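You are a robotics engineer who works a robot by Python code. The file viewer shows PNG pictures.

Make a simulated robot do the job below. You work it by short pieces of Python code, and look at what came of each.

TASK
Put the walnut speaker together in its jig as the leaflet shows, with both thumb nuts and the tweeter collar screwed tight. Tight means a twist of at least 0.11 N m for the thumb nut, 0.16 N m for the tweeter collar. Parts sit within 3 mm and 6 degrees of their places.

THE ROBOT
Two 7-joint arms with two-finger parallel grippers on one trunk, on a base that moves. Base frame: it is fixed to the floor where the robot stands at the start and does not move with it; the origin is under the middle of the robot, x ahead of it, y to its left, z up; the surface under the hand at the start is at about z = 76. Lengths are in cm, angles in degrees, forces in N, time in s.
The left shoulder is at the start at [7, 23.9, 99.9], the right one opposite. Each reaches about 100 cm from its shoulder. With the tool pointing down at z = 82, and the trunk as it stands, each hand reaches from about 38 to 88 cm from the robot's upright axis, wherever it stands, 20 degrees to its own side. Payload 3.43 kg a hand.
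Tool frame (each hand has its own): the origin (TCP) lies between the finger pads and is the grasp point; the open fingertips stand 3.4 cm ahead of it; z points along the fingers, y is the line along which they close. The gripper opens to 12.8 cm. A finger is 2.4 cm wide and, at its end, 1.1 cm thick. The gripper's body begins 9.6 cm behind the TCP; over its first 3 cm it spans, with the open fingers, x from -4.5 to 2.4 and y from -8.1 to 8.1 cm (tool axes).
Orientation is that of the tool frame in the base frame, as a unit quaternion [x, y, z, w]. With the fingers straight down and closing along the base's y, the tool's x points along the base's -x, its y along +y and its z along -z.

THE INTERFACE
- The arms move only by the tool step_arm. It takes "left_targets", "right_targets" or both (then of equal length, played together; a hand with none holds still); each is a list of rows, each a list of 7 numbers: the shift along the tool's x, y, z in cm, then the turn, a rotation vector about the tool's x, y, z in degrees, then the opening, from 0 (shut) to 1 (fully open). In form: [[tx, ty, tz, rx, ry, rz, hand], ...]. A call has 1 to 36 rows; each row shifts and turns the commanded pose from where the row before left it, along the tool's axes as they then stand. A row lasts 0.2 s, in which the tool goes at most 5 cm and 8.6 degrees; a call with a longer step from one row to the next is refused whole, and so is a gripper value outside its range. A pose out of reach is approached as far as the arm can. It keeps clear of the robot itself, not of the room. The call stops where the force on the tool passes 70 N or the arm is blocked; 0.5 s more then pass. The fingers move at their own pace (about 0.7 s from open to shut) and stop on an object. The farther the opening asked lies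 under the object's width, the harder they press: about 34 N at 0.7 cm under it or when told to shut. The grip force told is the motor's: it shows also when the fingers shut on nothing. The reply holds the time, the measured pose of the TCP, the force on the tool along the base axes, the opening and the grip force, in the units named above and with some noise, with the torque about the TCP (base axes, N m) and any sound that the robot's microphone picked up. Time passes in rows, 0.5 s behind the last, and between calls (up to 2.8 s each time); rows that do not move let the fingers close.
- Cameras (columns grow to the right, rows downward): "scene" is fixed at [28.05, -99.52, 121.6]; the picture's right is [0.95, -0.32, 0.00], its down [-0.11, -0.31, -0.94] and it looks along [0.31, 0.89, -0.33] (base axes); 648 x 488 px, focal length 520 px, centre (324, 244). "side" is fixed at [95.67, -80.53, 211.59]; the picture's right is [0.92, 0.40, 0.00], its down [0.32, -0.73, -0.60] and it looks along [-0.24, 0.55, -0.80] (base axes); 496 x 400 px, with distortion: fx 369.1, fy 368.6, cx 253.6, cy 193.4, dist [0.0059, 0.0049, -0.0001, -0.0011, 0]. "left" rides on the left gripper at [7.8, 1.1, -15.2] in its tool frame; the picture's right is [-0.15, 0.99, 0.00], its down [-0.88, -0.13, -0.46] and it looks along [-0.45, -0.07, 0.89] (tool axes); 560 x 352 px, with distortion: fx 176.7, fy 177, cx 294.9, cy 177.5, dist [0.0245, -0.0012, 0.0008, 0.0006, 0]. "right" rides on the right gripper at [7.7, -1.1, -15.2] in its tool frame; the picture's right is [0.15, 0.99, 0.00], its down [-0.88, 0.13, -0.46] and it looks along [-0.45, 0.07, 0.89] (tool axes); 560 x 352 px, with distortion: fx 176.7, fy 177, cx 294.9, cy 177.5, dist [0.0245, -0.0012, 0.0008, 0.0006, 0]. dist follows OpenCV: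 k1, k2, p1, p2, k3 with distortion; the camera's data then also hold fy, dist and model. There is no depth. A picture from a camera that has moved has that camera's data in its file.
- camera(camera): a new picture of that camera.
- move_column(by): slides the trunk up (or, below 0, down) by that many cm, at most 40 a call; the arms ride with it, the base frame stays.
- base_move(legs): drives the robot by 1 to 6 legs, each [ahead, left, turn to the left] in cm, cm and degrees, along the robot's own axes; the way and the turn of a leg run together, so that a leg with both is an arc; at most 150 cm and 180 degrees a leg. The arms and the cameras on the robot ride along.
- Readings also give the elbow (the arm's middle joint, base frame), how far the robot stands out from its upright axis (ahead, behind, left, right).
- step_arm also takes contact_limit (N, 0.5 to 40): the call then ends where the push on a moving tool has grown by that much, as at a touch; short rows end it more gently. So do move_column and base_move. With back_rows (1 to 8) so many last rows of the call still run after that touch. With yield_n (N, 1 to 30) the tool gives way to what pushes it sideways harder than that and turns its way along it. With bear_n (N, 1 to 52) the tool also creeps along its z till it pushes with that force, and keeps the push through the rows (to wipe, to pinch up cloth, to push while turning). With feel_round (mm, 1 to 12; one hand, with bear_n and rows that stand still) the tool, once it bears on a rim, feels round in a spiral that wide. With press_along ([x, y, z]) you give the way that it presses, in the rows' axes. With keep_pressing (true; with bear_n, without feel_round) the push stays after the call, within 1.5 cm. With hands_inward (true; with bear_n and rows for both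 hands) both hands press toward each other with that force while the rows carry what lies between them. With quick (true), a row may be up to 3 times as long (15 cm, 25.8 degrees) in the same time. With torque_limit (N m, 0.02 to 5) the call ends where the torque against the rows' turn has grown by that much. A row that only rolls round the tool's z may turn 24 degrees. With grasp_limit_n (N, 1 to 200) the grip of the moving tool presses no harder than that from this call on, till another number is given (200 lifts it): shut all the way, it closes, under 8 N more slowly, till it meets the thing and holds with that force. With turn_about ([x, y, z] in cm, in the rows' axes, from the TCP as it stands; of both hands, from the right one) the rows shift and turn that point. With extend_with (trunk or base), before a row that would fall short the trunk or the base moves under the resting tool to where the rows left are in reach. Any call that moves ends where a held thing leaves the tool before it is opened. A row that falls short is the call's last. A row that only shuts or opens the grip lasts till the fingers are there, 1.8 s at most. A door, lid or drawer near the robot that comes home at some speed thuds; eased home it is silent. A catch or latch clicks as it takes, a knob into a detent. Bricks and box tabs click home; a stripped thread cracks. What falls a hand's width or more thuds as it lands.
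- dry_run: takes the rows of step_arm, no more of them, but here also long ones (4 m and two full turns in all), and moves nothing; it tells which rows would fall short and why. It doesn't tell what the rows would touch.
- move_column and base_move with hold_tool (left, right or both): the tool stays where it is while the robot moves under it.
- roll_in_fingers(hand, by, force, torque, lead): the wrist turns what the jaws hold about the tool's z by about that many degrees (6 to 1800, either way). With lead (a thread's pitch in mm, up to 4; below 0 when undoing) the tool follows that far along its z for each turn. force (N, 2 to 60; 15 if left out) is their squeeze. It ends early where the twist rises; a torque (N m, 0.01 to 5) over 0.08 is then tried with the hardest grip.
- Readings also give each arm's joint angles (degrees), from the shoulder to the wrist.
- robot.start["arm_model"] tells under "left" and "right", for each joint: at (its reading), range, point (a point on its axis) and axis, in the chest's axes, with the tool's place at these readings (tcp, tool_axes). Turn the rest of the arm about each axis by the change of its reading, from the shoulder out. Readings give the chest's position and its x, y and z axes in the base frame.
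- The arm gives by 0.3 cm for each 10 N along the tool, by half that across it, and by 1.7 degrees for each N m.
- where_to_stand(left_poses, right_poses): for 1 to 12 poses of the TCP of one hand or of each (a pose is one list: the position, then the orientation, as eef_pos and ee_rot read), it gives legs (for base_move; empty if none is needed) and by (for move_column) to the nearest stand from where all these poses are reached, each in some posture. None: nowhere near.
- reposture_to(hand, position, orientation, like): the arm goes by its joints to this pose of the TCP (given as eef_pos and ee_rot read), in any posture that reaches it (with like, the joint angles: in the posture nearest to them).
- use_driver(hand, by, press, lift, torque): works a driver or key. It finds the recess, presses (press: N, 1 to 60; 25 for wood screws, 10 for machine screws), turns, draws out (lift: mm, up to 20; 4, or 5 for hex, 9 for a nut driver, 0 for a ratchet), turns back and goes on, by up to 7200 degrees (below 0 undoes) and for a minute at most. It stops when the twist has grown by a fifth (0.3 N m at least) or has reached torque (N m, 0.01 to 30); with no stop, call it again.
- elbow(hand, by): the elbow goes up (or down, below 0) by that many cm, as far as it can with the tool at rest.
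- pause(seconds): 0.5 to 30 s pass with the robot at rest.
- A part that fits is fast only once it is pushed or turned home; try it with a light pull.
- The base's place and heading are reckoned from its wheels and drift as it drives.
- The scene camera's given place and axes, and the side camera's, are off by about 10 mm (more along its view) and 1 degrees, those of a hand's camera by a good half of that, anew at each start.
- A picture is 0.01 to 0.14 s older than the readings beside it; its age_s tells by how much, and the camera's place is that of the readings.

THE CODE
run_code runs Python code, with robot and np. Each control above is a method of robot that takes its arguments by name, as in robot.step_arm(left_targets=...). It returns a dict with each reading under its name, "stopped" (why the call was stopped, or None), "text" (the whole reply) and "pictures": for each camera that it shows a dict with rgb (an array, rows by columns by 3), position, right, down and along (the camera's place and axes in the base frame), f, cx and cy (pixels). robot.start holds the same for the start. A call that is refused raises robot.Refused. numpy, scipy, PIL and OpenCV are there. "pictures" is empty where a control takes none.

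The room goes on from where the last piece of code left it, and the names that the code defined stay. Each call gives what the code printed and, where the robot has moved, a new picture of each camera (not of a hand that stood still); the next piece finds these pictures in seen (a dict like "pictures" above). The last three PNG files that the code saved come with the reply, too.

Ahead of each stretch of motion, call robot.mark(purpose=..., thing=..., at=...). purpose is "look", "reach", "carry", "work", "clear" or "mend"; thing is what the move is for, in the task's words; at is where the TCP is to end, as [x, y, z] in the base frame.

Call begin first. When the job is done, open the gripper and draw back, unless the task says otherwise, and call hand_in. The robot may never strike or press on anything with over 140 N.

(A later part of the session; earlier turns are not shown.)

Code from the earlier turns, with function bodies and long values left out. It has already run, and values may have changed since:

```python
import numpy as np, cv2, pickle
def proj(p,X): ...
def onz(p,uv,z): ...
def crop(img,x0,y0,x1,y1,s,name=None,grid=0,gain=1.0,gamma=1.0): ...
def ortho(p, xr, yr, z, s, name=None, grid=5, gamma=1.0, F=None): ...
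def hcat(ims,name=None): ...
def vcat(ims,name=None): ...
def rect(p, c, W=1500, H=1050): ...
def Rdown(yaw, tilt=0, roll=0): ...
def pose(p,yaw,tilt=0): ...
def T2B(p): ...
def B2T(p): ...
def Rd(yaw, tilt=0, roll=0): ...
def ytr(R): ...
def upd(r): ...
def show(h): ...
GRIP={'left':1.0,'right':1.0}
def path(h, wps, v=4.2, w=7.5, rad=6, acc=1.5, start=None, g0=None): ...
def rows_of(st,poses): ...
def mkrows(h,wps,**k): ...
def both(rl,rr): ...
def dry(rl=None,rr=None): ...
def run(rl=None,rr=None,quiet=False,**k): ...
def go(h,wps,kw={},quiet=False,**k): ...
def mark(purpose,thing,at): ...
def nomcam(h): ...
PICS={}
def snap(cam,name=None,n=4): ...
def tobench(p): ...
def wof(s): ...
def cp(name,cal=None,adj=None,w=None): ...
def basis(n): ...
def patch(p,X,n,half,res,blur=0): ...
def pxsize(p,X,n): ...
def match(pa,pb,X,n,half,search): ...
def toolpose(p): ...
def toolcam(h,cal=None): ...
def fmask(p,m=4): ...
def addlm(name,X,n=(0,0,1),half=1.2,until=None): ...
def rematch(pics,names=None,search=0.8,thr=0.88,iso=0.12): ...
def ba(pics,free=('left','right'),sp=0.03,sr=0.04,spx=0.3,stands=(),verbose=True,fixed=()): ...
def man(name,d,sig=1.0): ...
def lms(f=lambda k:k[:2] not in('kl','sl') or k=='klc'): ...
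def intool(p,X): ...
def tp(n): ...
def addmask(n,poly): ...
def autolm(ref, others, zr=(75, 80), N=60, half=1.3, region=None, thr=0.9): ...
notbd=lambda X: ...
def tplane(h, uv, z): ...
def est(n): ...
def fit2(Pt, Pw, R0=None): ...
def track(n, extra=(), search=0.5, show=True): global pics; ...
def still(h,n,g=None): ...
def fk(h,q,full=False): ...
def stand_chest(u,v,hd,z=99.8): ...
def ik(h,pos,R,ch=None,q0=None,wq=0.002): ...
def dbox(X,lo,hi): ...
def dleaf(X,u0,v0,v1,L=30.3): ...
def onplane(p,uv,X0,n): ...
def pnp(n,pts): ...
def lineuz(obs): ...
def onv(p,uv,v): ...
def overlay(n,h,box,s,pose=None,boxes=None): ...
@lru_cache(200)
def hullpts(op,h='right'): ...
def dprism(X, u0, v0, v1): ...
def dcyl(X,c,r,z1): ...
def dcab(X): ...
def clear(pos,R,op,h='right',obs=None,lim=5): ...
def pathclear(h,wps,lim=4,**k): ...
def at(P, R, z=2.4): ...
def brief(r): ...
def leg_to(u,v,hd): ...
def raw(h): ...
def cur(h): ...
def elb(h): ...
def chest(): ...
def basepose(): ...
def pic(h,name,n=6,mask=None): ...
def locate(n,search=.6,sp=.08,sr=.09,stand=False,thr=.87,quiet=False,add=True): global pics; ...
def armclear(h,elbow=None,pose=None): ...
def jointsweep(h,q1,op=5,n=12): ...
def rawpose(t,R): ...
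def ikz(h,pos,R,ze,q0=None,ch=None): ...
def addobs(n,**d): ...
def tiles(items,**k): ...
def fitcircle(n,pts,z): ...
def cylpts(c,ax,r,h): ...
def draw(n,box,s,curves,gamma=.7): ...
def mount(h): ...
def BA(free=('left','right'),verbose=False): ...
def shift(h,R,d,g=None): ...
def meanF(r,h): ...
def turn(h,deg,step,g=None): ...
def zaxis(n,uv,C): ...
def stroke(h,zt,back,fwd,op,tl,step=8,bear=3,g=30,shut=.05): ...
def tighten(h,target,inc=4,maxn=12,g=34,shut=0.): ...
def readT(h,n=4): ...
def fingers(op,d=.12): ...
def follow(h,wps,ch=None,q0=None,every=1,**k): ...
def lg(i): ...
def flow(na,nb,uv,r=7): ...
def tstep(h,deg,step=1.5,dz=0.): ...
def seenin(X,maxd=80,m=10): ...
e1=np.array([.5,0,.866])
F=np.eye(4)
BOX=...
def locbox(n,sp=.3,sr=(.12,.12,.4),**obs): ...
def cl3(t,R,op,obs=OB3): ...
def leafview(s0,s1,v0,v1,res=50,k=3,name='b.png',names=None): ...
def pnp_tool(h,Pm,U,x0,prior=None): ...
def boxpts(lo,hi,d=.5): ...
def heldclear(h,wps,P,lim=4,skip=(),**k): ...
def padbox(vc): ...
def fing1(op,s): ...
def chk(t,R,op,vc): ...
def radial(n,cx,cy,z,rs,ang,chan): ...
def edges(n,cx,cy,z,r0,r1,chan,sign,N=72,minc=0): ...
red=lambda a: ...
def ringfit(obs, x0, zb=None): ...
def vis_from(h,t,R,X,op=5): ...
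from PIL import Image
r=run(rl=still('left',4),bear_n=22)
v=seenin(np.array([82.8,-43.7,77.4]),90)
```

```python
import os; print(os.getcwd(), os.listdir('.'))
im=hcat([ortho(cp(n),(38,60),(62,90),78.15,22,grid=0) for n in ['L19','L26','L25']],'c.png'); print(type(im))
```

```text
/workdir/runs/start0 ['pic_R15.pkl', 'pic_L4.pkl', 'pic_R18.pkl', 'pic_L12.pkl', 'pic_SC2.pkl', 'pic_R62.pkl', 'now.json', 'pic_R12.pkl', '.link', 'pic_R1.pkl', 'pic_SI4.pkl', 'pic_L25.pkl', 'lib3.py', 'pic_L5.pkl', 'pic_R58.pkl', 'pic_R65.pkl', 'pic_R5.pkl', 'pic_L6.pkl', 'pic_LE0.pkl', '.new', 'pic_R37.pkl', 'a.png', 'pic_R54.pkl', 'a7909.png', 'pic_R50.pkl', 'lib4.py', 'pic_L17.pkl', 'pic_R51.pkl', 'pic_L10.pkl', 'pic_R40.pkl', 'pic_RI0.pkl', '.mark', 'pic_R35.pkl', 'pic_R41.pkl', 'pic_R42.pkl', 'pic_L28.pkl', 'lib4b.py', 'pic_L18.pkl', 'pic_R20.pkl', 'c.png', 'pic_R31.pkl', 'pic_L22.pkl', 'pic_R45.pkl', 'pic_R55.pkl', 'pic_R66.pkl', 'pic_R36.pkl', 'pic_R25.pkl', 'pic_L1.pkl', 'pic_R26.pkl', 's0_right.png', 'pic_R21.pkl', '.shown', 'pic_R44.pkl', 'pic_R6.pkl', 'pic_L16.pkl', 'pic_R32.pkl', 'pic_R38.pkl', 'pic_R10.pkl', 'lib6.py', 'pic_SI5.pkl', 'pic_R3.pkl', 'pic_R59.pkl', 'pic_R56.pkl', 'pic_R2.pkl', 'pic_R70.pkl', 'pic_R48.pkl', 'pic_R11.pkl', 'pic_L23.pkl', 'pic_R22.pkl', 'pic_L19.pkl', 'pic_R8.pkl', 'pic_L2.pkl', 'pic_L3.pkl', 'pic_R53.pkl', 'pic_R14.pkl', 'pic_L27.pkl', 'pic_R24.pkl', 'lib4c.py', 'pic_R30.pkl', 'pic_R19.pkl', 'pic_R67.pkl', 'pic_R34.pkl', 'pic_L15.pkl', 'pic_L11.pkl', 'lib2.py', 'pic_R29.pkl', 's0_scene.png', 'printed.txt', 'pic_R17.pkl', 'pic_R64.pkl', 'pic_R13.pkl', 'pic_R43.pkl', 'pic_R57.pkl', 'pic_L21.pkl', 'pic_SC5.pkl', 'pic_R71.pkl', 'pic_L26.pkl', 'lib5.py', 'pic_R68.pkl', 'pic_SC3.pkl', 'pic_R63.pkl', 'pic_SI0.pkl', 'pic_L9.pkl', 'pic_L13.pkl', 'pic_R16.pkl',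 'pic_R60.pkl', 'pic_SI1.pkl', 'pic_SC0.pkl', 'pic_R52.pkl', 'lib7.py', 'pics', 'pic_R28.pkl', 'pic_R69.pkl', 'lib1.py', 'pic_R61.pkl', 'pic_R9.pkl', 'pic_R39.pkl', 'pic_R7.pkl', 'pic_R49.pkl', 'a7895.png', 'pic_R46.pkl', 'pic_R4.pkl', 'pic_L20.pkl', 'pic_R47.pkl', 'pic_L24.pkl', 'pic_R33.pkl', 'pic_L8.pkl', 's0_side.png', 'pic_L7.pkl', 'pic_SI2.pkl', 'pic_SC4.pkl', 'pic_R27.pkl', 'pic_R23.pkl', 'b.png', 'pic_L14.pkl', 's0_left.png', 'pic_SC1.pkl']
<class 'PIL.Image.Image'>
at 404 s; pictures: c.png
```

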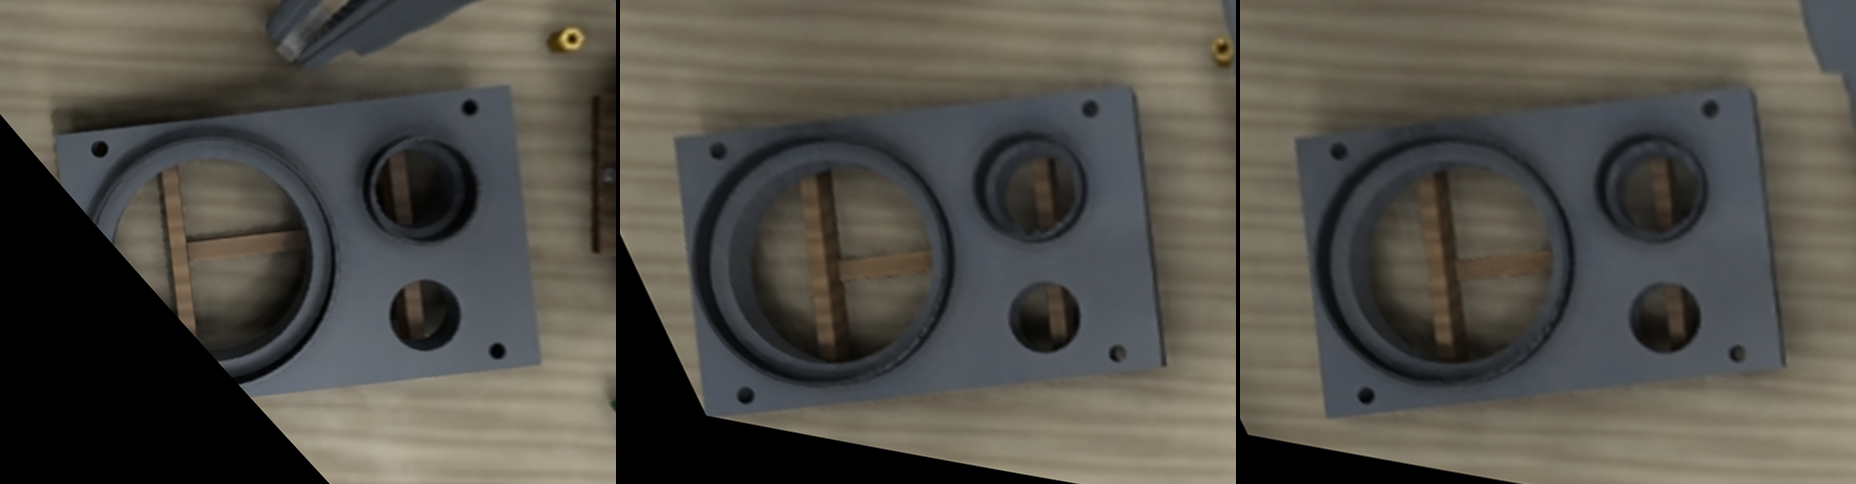

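```python
Rb=Rd(19.5); Pb=np.array([50.31,74.23,77.15+3.4])
t,R=cur('left')
wl=[(t+[0,0,5.5],R,5.4/12.8),(np.array([47,40,94.]),Rd(8),None),(Pb+[0,0,8],Rb,None),(Pb+[0,0,3.2],Rb,None)]
print(pathclear('left',wl,rad=4)); follow('left',wl,rad=4,every=6)
Rg=Rd(-80); Pg=np.array([82.8,-43.7,76.7+3.4])
wr=[(np.array([74,-45.5,95.]),Rg,None),(Pg+[-0.5,-1.0,11],Rg,None),(Pg+[0,0,3.5],Rg,None)]
print(pathclear('right',wr,rad=4)); follow('right',wr,rad=4,every=4)
print(clear(Pg,Rg,7,h='right'))
print(GRIP)
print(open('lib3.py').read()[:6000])
```

```text
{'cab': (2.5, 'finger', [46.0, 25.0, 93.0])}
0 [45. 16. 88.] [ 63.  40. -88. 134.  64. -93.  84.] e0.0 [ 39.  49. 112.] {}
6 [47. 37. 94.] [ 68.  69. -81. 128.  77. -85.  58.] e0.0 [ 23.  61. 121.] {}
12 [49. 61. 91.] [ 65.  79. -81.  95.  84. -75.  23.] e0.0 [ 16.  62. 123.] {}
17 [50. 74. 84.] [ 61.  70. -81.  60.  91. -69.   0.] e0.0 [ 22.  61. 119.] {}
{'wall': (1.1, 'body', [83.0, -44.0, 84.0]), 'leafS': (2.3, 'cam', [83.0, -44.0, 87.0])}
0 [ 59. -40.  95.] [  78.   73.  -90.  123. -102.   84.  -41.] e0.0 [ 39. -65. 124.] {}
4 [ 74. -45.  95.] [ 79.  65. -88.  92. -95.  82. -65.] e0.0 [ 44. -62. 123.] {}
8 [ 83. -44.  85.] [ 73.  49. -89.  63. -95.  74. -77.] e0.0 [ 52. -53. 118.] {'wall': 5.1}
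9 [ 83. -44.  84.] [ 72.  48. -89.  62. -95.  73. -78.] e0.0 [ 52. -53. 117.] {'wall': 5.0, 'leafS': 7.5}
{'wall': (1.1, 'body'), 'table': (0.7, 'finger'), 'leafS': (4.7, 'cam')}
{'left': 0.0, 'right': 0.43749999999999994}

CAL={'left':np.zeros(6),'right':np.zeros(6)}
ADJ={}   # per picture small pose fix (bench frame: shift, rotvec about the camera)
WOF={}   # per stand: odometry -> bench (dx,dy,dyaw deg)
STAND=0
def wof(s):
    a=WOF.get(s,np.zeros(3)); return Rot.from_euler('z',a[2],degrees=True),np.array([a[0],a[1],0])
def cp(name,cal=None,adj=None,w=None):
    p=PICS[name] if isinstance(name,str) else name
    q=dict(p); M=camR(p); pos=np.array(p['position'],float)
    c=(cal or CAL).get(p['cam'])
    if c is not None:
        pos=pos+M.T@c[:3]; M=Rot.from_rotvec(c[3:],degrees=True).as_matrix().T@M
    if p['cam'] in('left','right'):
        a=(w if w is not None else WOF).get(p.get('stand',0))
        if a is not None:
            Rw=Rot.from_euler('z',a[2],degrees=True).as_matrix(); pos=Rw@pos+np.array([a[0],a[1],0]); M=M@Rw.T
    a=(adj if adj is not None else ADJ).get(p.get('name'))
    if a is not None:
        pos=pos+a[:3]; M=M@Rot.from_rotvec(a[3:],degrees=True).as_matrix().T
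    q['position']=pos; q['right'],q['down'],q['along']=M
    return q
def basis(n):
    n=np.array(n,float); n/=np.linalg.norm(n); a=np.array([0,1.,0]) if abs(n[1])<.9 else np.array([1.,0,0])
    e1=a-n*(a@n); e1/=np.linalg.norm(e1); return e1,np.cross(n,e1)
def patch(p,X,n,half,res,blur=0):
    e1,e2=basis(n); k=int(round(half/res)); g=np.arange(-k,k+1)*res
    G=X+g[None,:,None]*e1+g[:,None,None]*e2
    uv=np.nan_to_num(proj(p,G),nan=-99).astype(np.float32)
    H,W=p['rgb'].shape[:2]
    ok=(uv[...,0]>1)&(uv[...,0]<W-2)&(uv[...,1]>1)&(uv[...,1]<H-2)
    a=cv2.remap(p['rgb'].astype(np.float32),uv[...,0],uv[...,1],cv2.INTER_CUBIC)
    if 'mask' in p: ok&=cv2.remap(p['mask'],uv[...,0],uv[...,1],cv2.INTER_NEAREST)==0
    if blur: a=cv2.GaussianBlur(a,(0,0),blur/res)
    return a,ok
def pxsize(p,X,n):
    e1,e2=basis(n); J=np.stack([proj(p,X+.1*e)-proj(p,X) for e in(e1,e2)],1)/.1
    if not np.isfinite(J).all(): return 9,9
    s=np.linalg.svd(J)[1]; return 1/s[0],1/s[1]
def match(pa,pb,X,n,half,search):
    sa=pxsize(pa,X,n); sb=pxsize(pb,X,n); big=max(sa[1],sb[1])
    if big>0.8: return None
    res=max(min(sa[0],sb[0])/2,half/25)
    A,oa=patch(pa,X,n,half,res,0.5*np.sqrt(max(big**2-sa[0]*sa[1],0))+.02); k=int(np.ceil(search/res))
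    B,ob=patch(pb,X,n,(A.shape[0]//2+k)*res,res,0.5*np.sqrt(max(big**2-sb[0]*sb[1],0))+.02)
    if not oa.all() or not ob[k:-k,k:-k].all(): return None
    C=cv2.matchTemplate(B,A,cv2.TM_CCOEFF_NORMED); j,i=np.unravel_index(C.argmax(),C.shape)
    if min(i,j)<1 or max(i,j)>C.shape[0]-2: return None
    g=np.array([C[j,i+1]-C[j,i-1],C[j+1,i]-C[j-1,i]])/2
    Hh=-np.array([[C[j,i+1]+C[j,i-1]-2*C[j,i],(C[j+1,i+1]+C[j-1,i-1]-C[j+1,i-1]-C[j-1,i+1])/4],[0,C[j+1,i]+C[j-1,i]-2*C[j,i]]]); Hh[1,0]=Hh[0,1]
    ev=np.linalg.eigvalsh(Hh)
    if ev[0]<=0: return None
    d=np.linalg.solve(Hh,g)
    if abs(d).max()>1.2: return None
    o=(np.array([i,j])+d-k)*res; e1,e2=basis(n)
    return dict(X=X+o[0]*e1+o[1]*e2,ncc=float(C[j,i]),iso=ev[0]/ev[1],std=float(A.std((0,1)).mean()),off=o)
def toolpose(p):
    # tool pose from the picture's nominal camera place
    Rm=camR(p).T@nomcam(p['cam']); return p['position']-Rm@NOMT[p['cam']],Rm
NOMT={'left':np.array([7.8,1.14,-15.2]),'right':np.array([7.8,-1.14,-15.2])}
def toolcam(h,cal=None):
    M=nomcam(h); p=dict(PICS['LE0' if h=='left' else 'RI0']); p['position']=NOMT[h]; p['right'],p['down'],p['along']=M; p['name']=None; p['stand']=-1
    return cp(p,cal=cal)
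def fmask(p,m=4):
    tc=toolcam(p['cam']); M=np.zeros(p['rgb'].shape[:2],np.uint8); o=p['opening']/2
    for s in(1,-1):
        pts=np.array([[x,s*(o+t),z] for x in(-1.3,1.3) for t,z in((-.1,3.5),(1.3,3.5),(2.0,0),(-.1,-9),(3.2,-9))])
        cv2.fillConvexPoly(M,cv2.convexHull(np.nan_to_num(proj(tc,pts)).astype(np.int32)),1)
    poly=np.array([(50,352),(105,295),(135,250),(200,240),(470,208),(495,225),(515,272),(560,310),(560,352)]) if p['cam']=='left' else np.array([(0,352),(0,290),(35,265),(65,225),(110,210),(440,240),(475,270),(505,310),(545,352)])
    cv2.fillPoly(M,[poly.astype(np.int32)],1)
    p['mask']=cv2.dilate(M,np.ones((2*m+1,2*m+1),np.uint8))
at 404 s; pictures: none, as the robot has not moved
```

```python
t,R=cur('left'); mark('clear','brace',t+[0,0,5.5])
r=run(rl=[[0,0,-0.4,0,0,0,0.0],[0,0,0,0,0,0,5.4/12.8]],quiet=True); show('left')
t,R=cur('left')
wl=[(t+[0,0,7],R,5.4/12.8),(np.array([47,40,94.]),Rd(8),None),(Pb+[0,0,8],Rb,None),(Pb+[0,0,3.2],Rb,None)]
rl=mkrows('left',wl,rad=4); rr=mkrows('right',[(p,R_,5.6/12.8) for p,R_,_ in wr],rad=4)
print(len(rl),len(rr))
mark('reach','baffle',Pb)
r=run(rl=rl,rr=rr)
pic('left','L29'); pic('right','R72'); locate('L29',sp=.12); locate('R72',sp=.12)
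```

```text
left p [45.09 15.78 86.6 ] ytr [-0.35 -0.14  0.49] open 5.36 gf 0.1 F [ 0.1 -0.1 -0.8] T [ 0.01 -0.02  0.  ] q [61.6, 39.4, -89.1, 133.4, 62.1, -92.9, 84.6] elb [ 39.  49. 110.]
18 10
>> None ["left joints allow a turn about the tool's z of: [170.0, -170.0]", "right joints allow a turn about the tool's z of: [250.0, -90.0]"]
left p [50.55 74.31 83.38] ytr [19.52  0.09 -0.4 ] open 5.36 gf 0.0 F [ 0.4 -1.   0.2] T [-0.04  0.01 -0.01] q [61.6, 71.2, -82.7, 62.1, 91.8, -68.2, 1.2] elb [ 21.  61. 120.]
right p [ 82.72 -43.51  83.54] ytr [-79.96  -0.09  -0.31] open 5.62 gf 0.0 F [ 0.1  0.3 -0.9] T [-0.01  0.   -0.04] q [71.5, 49.1, -89.0, 62.9, -94.9, 72.8, -77.4] elb [ 52. -53. 117.]
L29 6 pts, med px 0.66 adj [-0.023 -0.079 -0.223  0.001 -0.076 -0.044] tool [50.457 74.218 83.226] [19.455  0.218 -0.474] 
R72 few matches 0
R72 0 pts, med px -1.00 adj None tool [ 82.846 -43.705  83.572] [-79.974   0.038  -0.141]
at 410 s; pictures: scene, right, left, side
```

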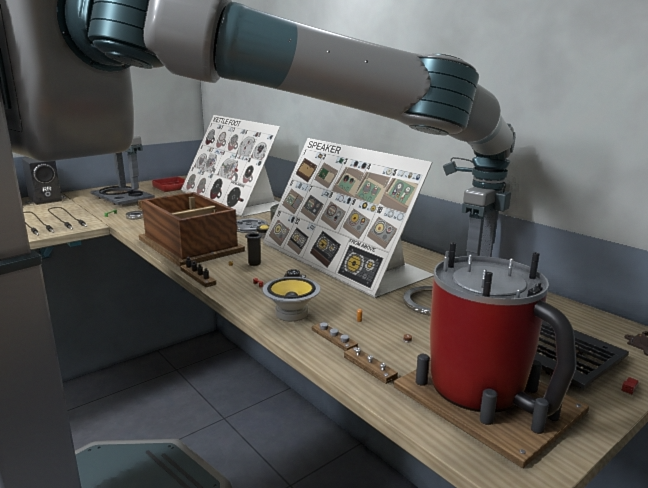

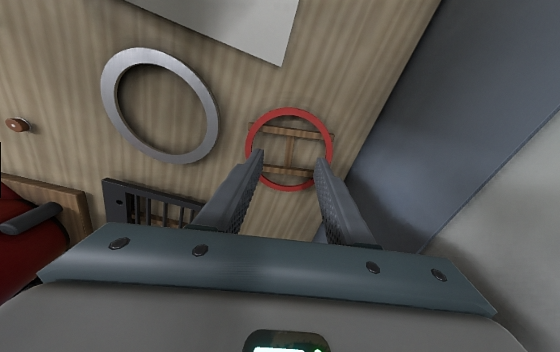

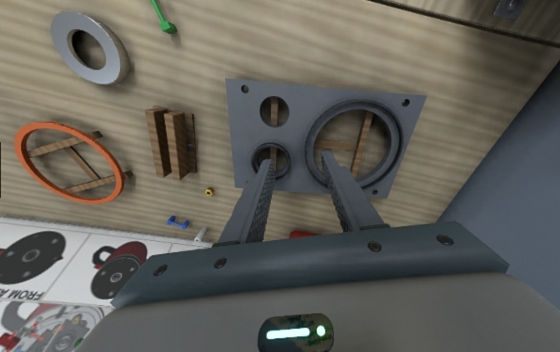

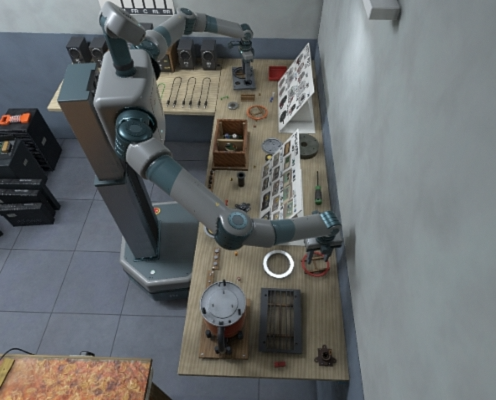

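```python
def bloc(x,y,z=78.15): 
    c,s=np.cos(np.radians(6.4)),np.sin(np.radians(6.4)); return np.array([48.53+c*x-s*y,76.43+s*x+c*y,z])
pts={k:bloc(*v) for k,v in dict(hNR=(-5.59,-8.48),hNL=(-5.59,8.48),hFL=(5.59,8.48),hFR=(5.59,-8.48),cNR=(-6.42,-10.39),cNL=(-6.42,10.39),cFL=(6.42,10.39),cFR=(6.42,-10.39)).items()}
for k,X in pts.items(): print(k,proj(cp('L29'),X).round(1))
tiles([('L29',proj(cp('L29'),X)) for X in pts.values()],s=14,r=9,per=4,name='a.png')
crop(PICS['L29']['rgb'],215,65,440,210,7,'b.png',gamma=.6,grid=10)
```

```text
hNR [244.4  88.1]
hNL [406.5 102.3]
hFL [375.1 192.3]
hFR [248.8 183.1]
cNR [224.6  76.8]
cNL [428.1  95. ]
cFL [387.2 198.5]
cFR [234.6 187.5]
at 410 s; pictures: a.png, b.png
```

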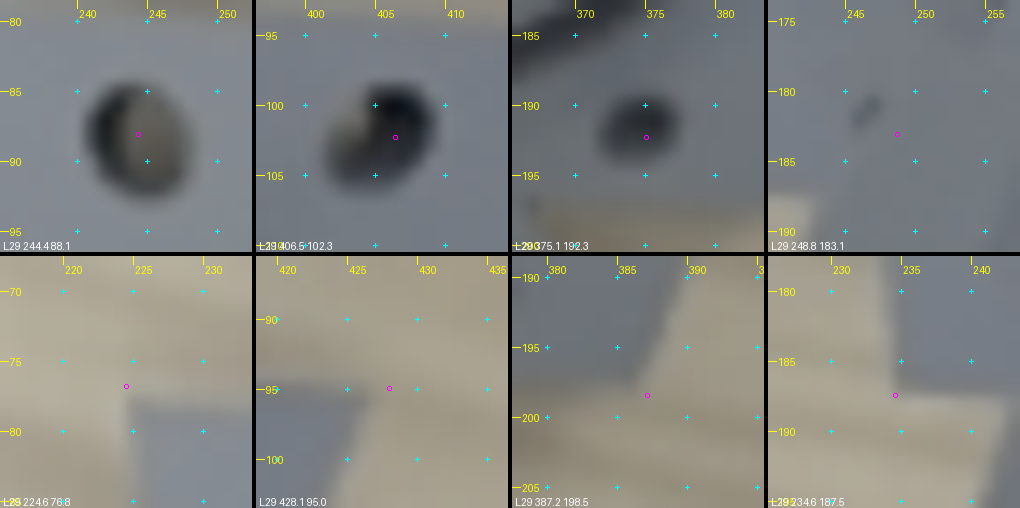

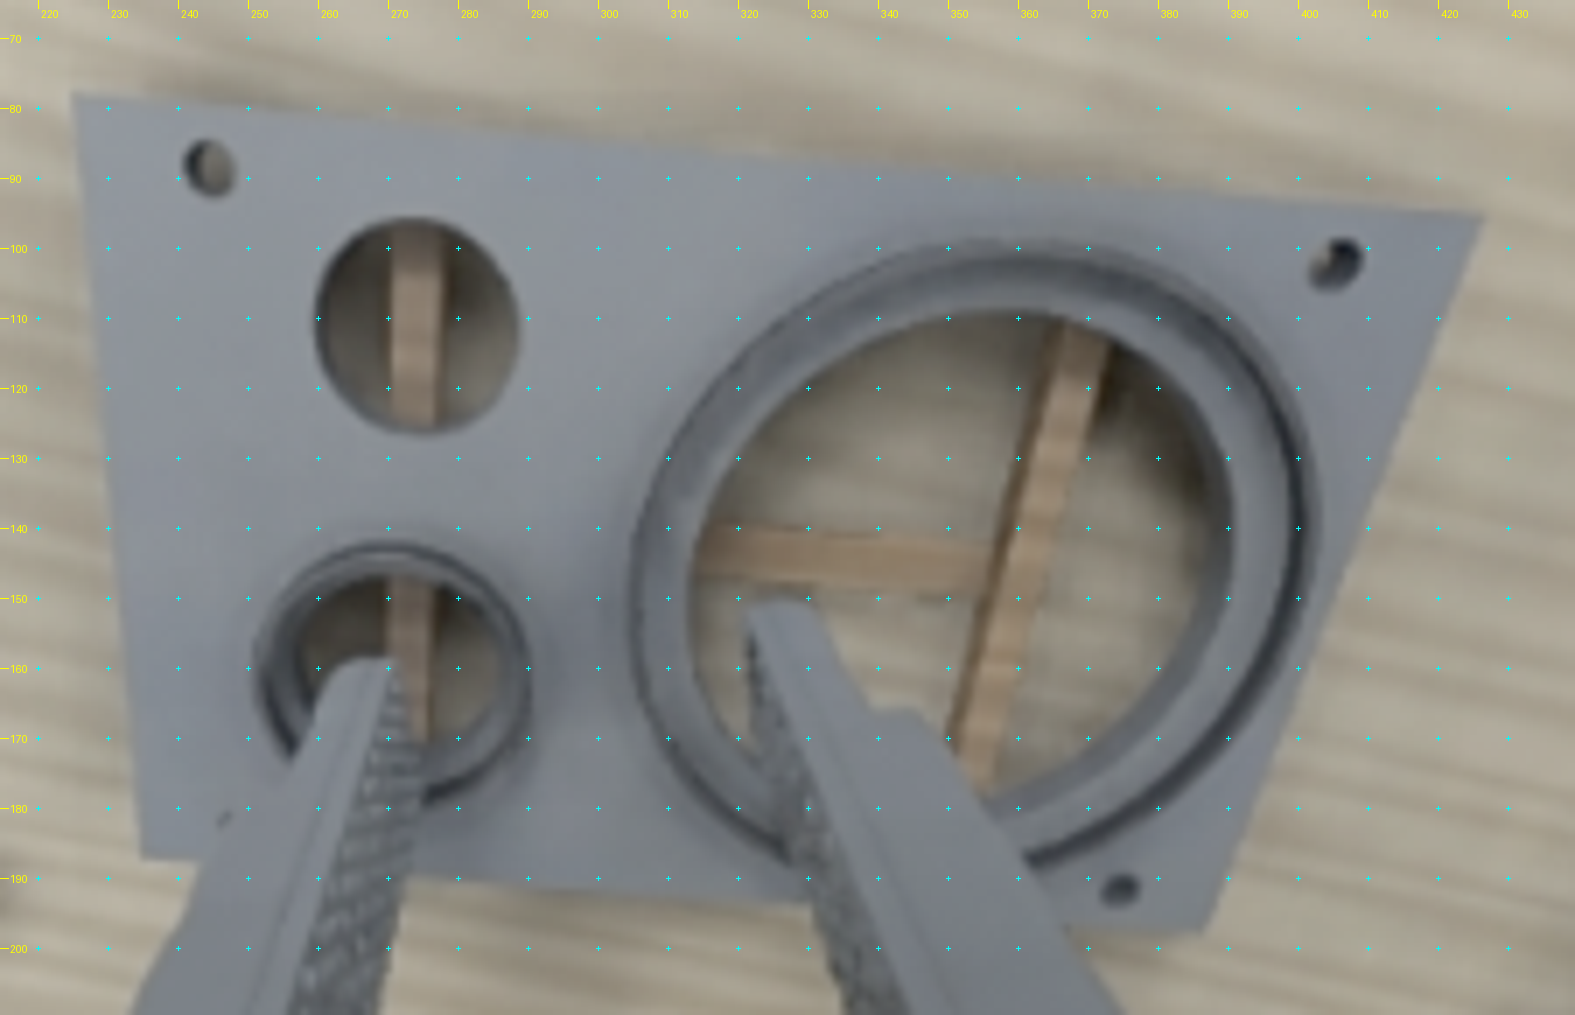

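```python
for k,X in pts.items(): BOX['r'+k]=X
t,R=locbox('L29',sp=.4,rhNR=(244.4,88.5),rhNL=(405.4,102.3),rhFL=(374.5,191.7),rcNR=(224.6,77.7),rcNL=(427.0,94.9),rcFL=(386.6,197.9),rcFR=(234.6,187.4))
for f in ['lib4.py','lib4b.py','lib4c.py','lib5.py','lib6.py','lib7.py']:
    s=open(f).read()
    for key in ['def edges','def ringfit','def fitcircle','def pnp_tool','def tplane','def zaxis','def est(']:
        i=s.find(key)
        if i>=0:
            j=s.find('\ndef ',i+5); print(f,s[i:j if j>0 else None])
```

```text
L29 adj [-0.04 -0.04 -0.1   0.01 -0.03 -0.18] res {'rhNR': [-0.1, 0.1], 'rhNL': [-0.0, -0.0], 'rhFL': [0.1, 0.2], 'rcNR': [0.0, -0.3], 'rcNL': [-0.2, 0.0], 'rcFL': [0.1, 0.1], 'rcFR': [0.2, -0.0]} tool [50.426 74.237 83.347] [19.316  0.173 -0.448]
at 410 s; pictures: none, as the robot has not moved
```

```python
from scipy.optimize import least_squares
from scipy.ndimage import map_coordinates, gaussian_filter
def radprof(n,c,z,r0,r1,angs,dr=.02,p=None):
    p=p or cp(n); rr=np.arange(r0,r1,dr); A=np.radians(np.asarray(angs))
    G=np.stack([c[0]+rr[None]*np.cos(A)[:,None],c[1]+rr[None]*np.sin(A)[:,None],np.full((len(A),len(rr)),z)],-1)
    uv=proj(p,G); img=p['rgb'].astype(np.float32)
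    V=np.stack([map_coordinates(img[...,k],[uv[...,1],uv[...,0]],order=3,mode='nearest') for k in range(3)],-1)
    return rr,V
def polar(n,c,z,r0,r1,name=None,gam=.7,p=None):
    rr,V=radprof(n,c,z,r0,r1,np.arange(0,360,.5),dr=(r1-r0)/200,p=p)
    a=(np.clip(V/ max(V.max(),1),0,1)**gam*255).astype(np.uint8).transpose(1,0,2)[::-1]
    im=Image.fromarray(a).resize((1440,300)); from PIL import ImageDraw; d=ImageDraw.Draw(im)
    st=.2 if r1-r0<2.5 else .5
    for x in np.arange(np.ceil(r0/st)*st,r1,st):
        y=300-(x-r0)/(r1-r0)*300; d.text((0,y-5),'%.1f'%x,fill=(255,255,0))
        for xx in range(30,1440,60): d.line([(xx,y),(xx+4,y)],fill=(255,255,0))
    for an in range(0,360,30): d.text((an*4,288),str(an),fill=(0,255,255))
    return im
def vcat(ims,name):
    W=max(i.width for i in ims); o=Image.new('RGB',(W,sum(i.height+4 for i in ims))); y=0
    for i in ims: o.paste(i,(0,y)); y+=i.height+4
    o.save(name)
vcat([polar('L29',bloc(0,3.95),78.15,4.2,6.4),polar('L29',bloc(2.26,-5.57),78.15,1.2,3.0),polar('L29',bloc(-3.54,-5.42),78.15,1.1,2.1),polar('L29',bloc(0,3.95),78.85,4.2,6.4)],'a.png')
```

```text
at 410 s; pictures: a.png
```

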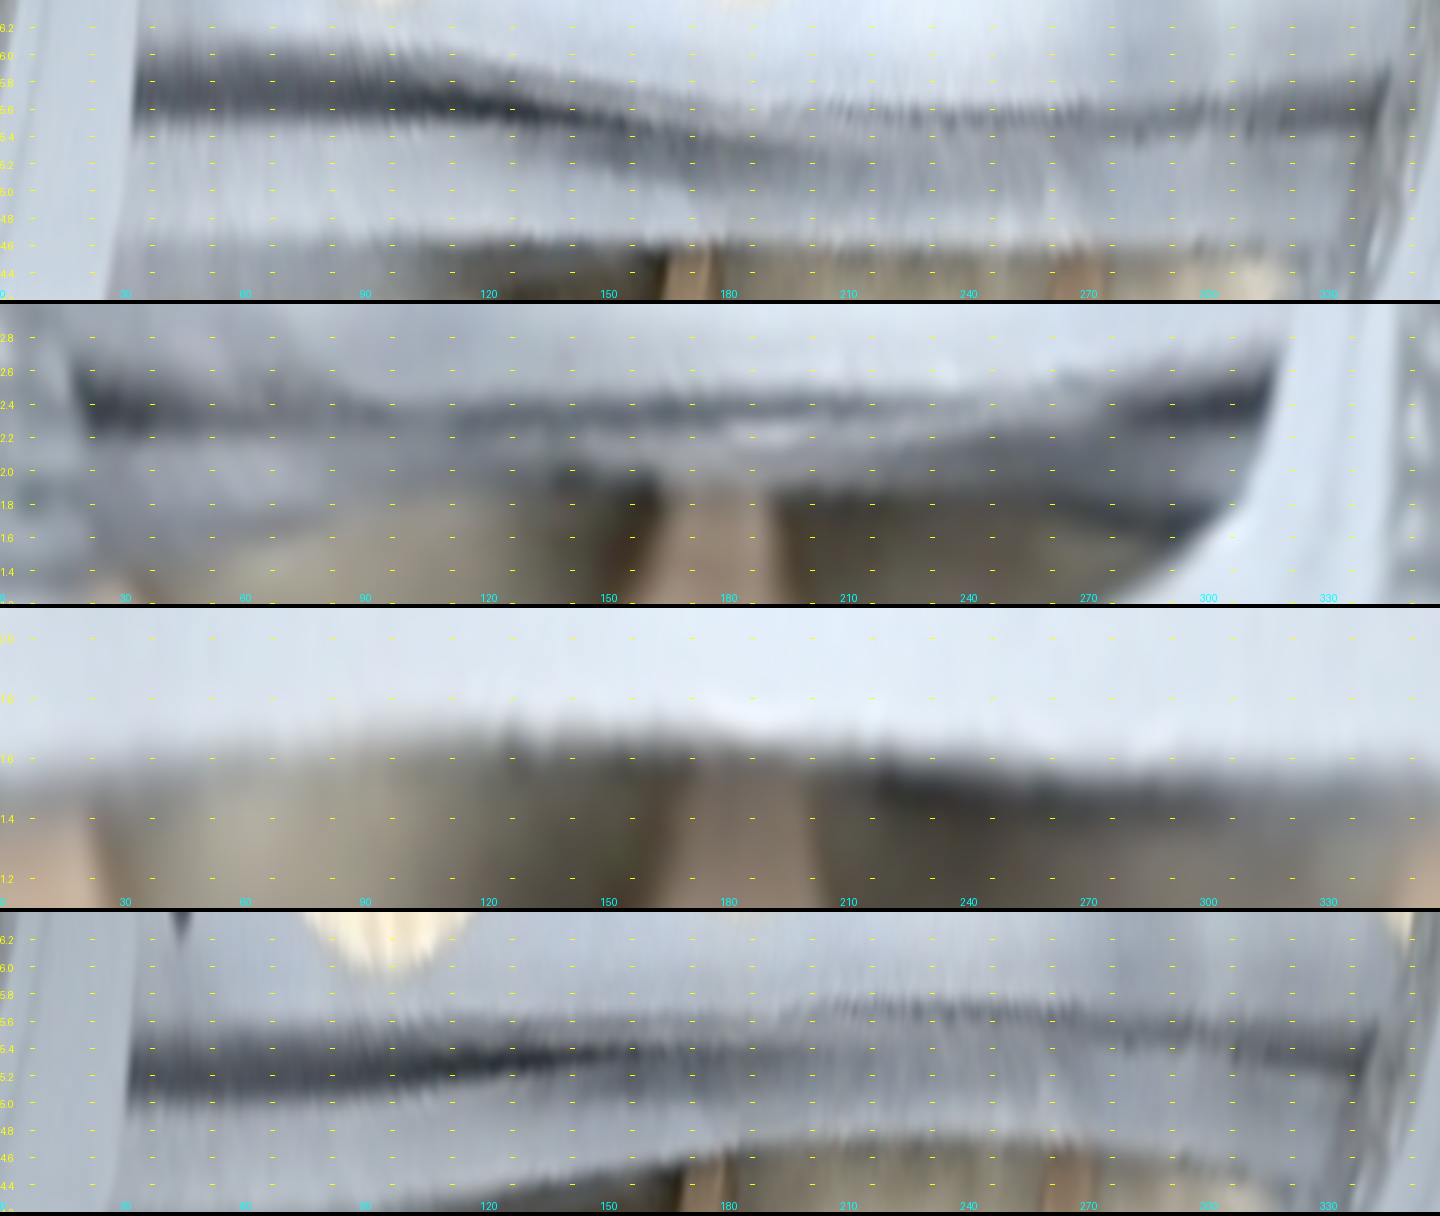

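```python
vcat([polar('R72',(82.8,-43.7),77.4,4.0,6.2),polar('R72',(67,-44),77.0,3.5,7.5)],'a.png')
crop(PICS['R72']['rgb'],90,35,360,205,6,'b.png',gamma=.7,grid=10)
for uv in [(440,0),(400,70),(370,120),(345,170)]: print(uv,onz(cp('R72'),uv,75.96))
```

```text
(440, 0) [ 91.51  -25.635  75.96 ]
(400, 70) [ 91.275 -31.404  75.96 ]
(370, 120) [ 90.864 -36.941  75.96 ]
(345, 170) [ 90.956 -43.932  75.96 ]
at 410 s; pictures: a.png, b.png
```

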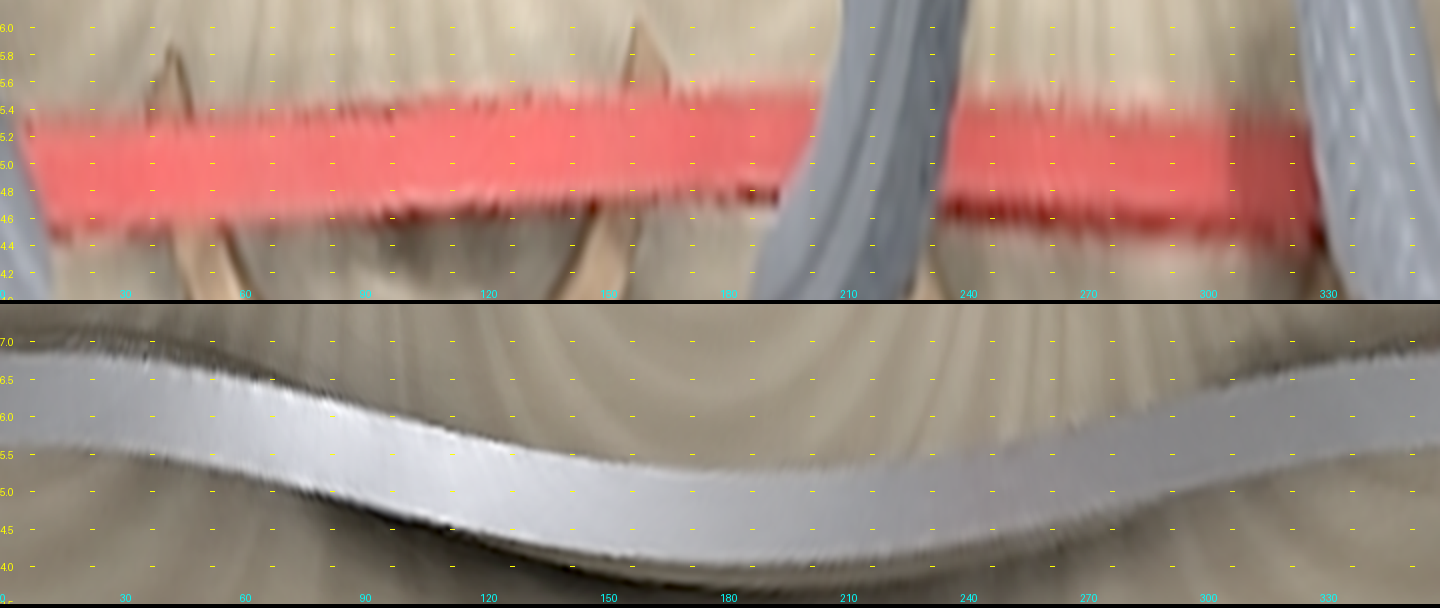

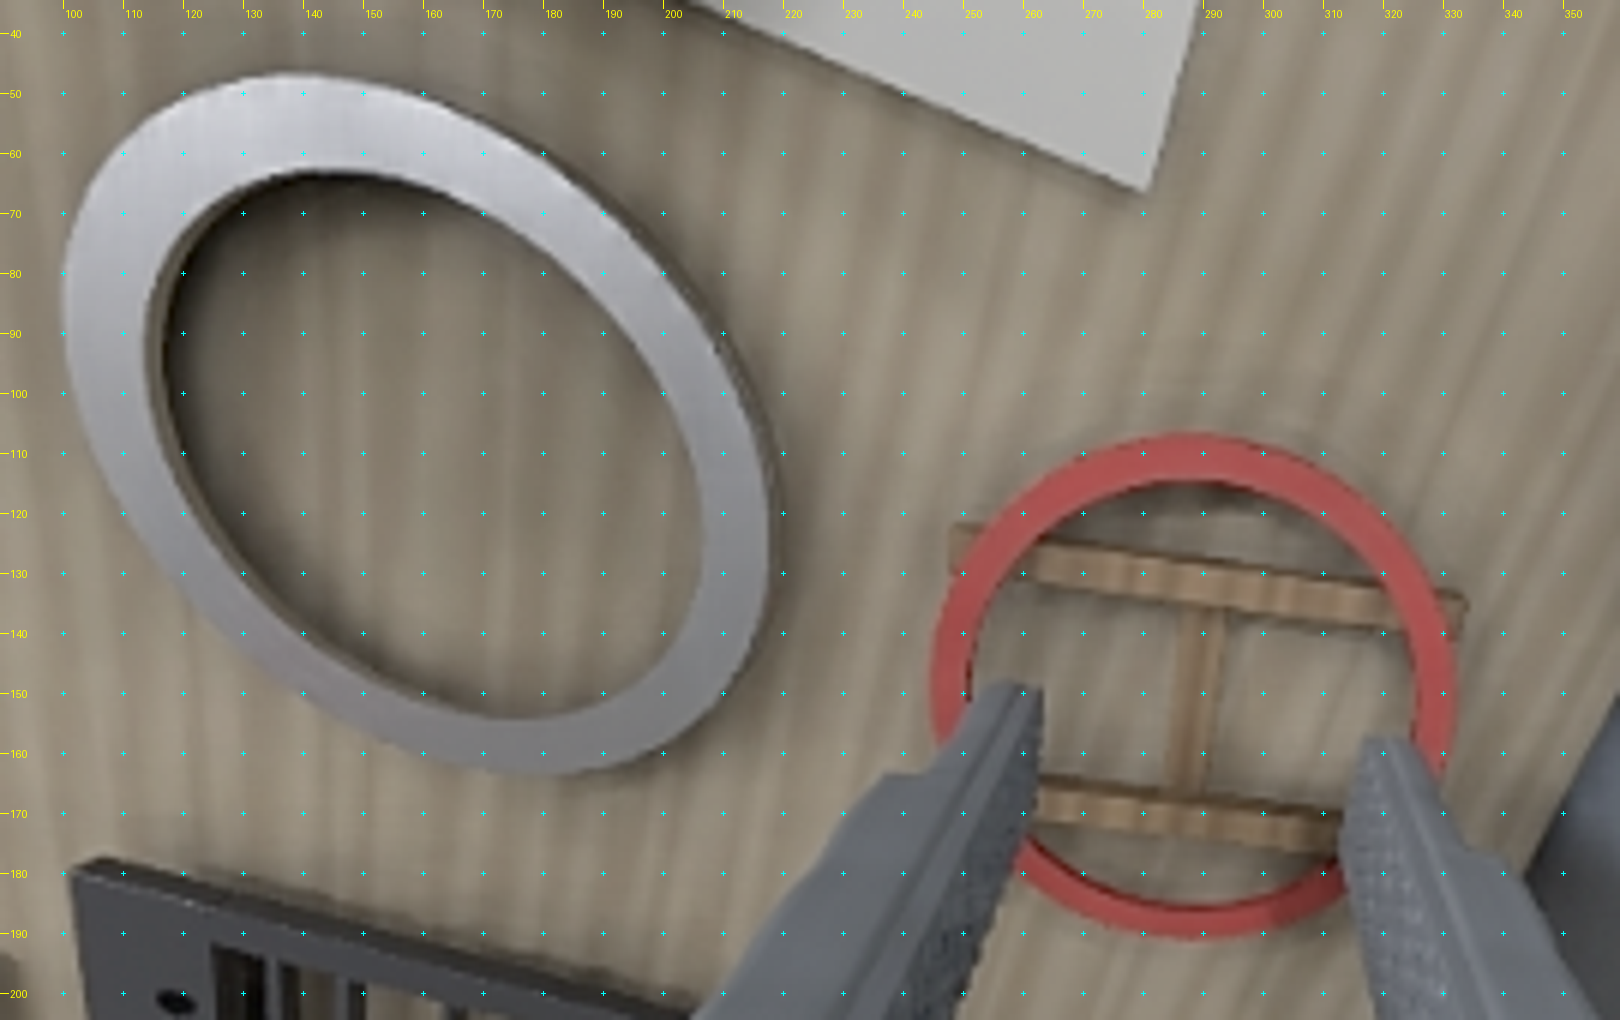

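```python
tl,Rl=est('L29'); tr,Rr=est('R72')
dl=Pb-tl; dr=np.array([82.68,-43.71,76.6+3.4])-tr; print(dl,dr)
Rl=cur('left')[1]; Rr=cur('right')[1]
def lin(h,R,d,n,lat=3):
    d=np.array(d,float); rows=[]
    for i in range(n):
        s=np.array([d[0]/lat if i<lat else 0,d[1]/lat if i<lat else 0,d[2]/n]); rows.append(shift(h,R,s))
    return rows
mark('reach','baffle',Pb)
r=run(rl=lin('left',Rl,dl,8),rr=lin('right',Rr,dr,8),contact_limit=5)
pic('left','L30'); pic('right','R73')
hcat([crop(PICS['L30']['rgb'],220,90,400,230,5,gamma=.6),crop(PICS['R73']['rgb'],200,90,380,230,5,gamma=.7)],'a.png')
```

```text
[-0.116 -0.007 -2.797] [-0.166 -0.005 -3.572]
>> None ["left joints allow a turn about the tool's z of: [170.0, -170.0]", "right joints allow a turn about the tool's z of: [250.0, -90.0]"]
left p [50.65 74.21 80.58] ytr [19.52 -0.05 -0.47] open 5.36 gf 0.3 F [ 0.3 -0.2  0.1] T [-0.02  0.01 -0.02] q [58.9, 69.0, -82.5, 58.7, 92.5, -65.6, -0.2] elb [ 22.  61. 118.]
right p [ 82.6  -43.75  79.89] ytr [-79.96  -0.09  -0.31] open 5.62 gf 0.1 F [0.4 0.5 0.3] T [-0.03  0.01  0.01] q [68.4, 47.3, -89.0, 59.4, -95.1, 69.6, -79.0] elb [ 52. -52. 116.]
at 412 s; pictures: scene, right, left, side, a.png
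```

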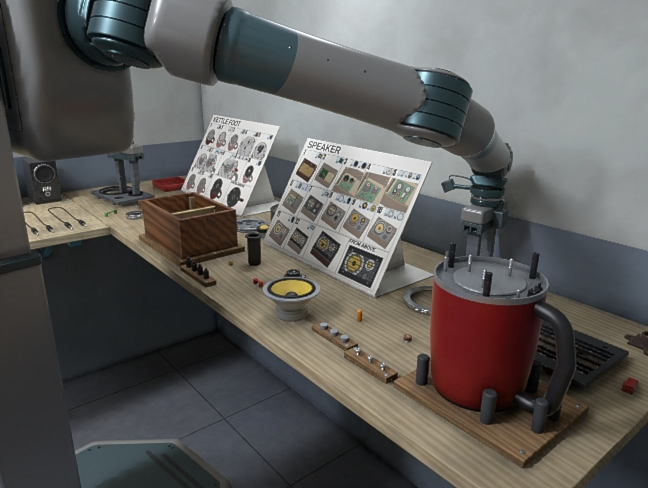

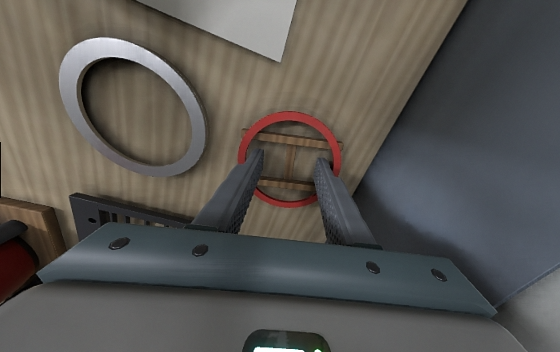

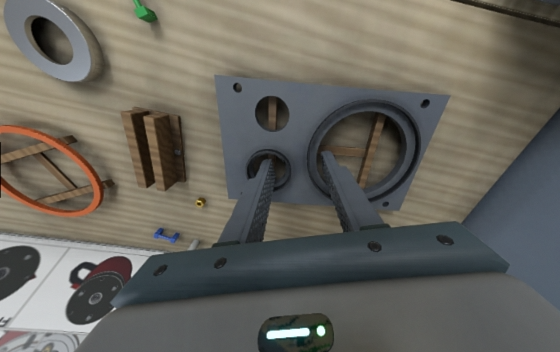

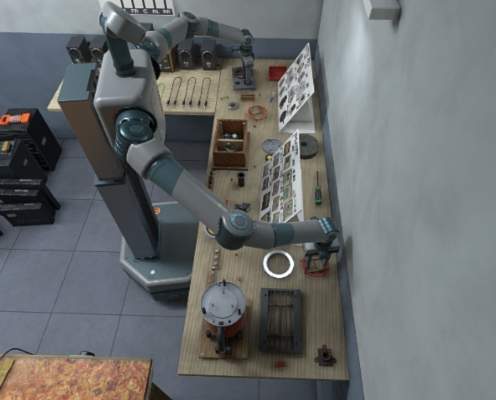

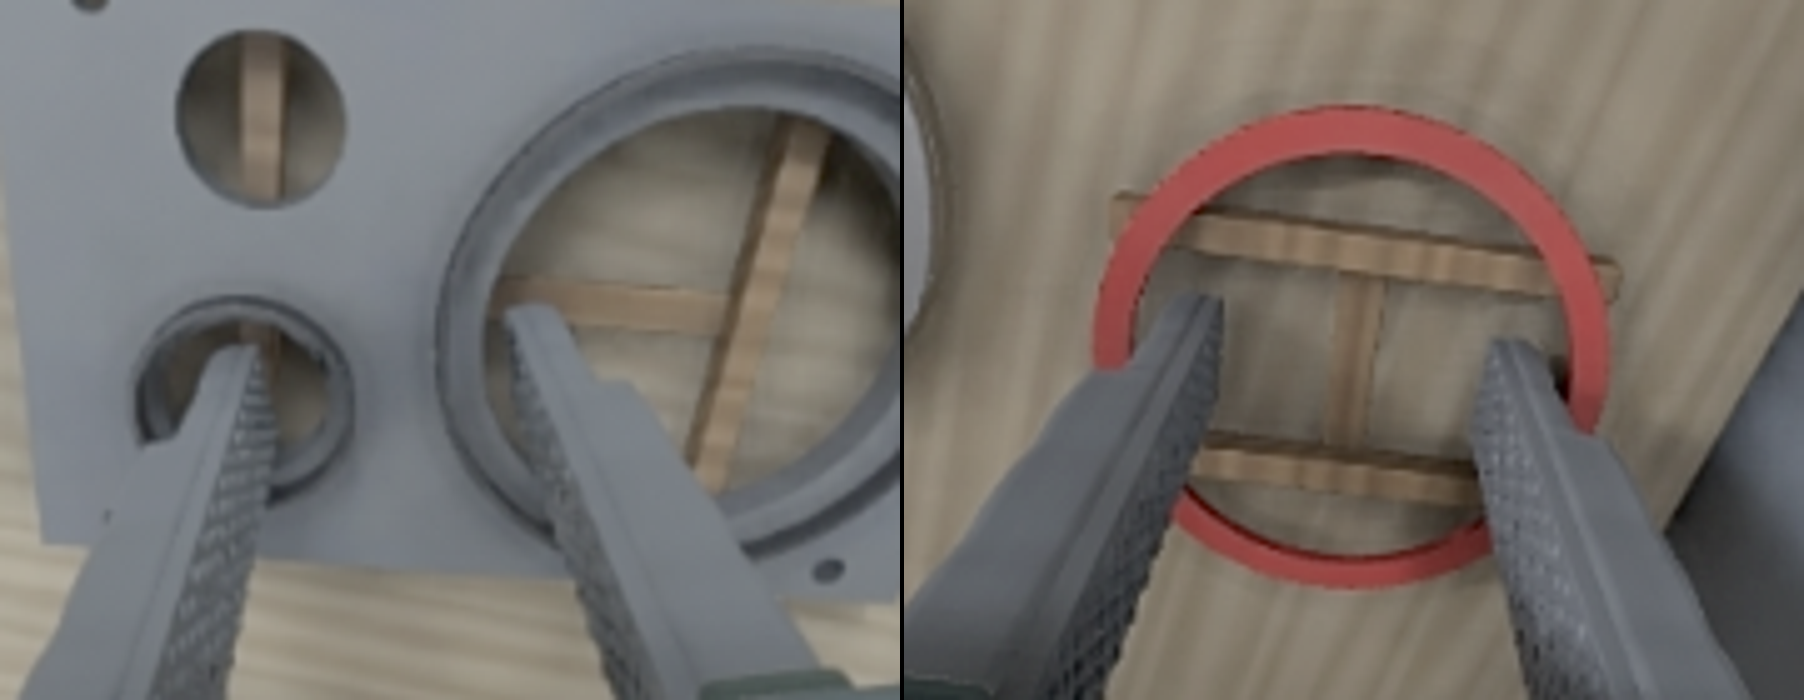

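```python
z6=[0]*6
r=run(rl=[z6+[3.0/12.8]]*4,rr=[z6+[6.6/12.8],z6+[7.0/12.8],z6+[7.35/12.8],z6+[7.35/12.8]],grasp_limit_n=34)
pic('left','L31'); pic('right','R74')
hcat([crop(PICS['L31']['rgb'],205,65,455,225,4,gamma=.6),crop(PICS['R74']['rgb'],200,80,380,240,4,gamma=.7)],'a.png')
```

```text
>> None ["left joints allow a turn about the tool's z of: [170.0, -170.0]", "right joints allow a turn about the tool's z of: [250.0, -90.0]"]
left p [50.66 74.22 80.63] ytr [19.52 -0.01 -0.36] open 3.83 gf 28.9 F [ 0.   0.1 -0.2] T [ 0.01 -0.02  0.01] q [59.0, 68.9, -82.5, 58.7, 92.5, -65.7, -0.2] elb [ 22.  61. 118.]
right p [ 82.62 -43.72  79.84] ytr [-79.96   0.12  -0.46] open 6.93 gf 0.1 F [ 0.7  0.5 -0.4] T [-0.   -0.01  0.  ] q [68.5, 47.1, -89.1, 59.0, -95.1, 69.8, -79.2] elb [ 52. -52. 116.]
at 418 s; pictures: scene, right, left, side, a.png
```

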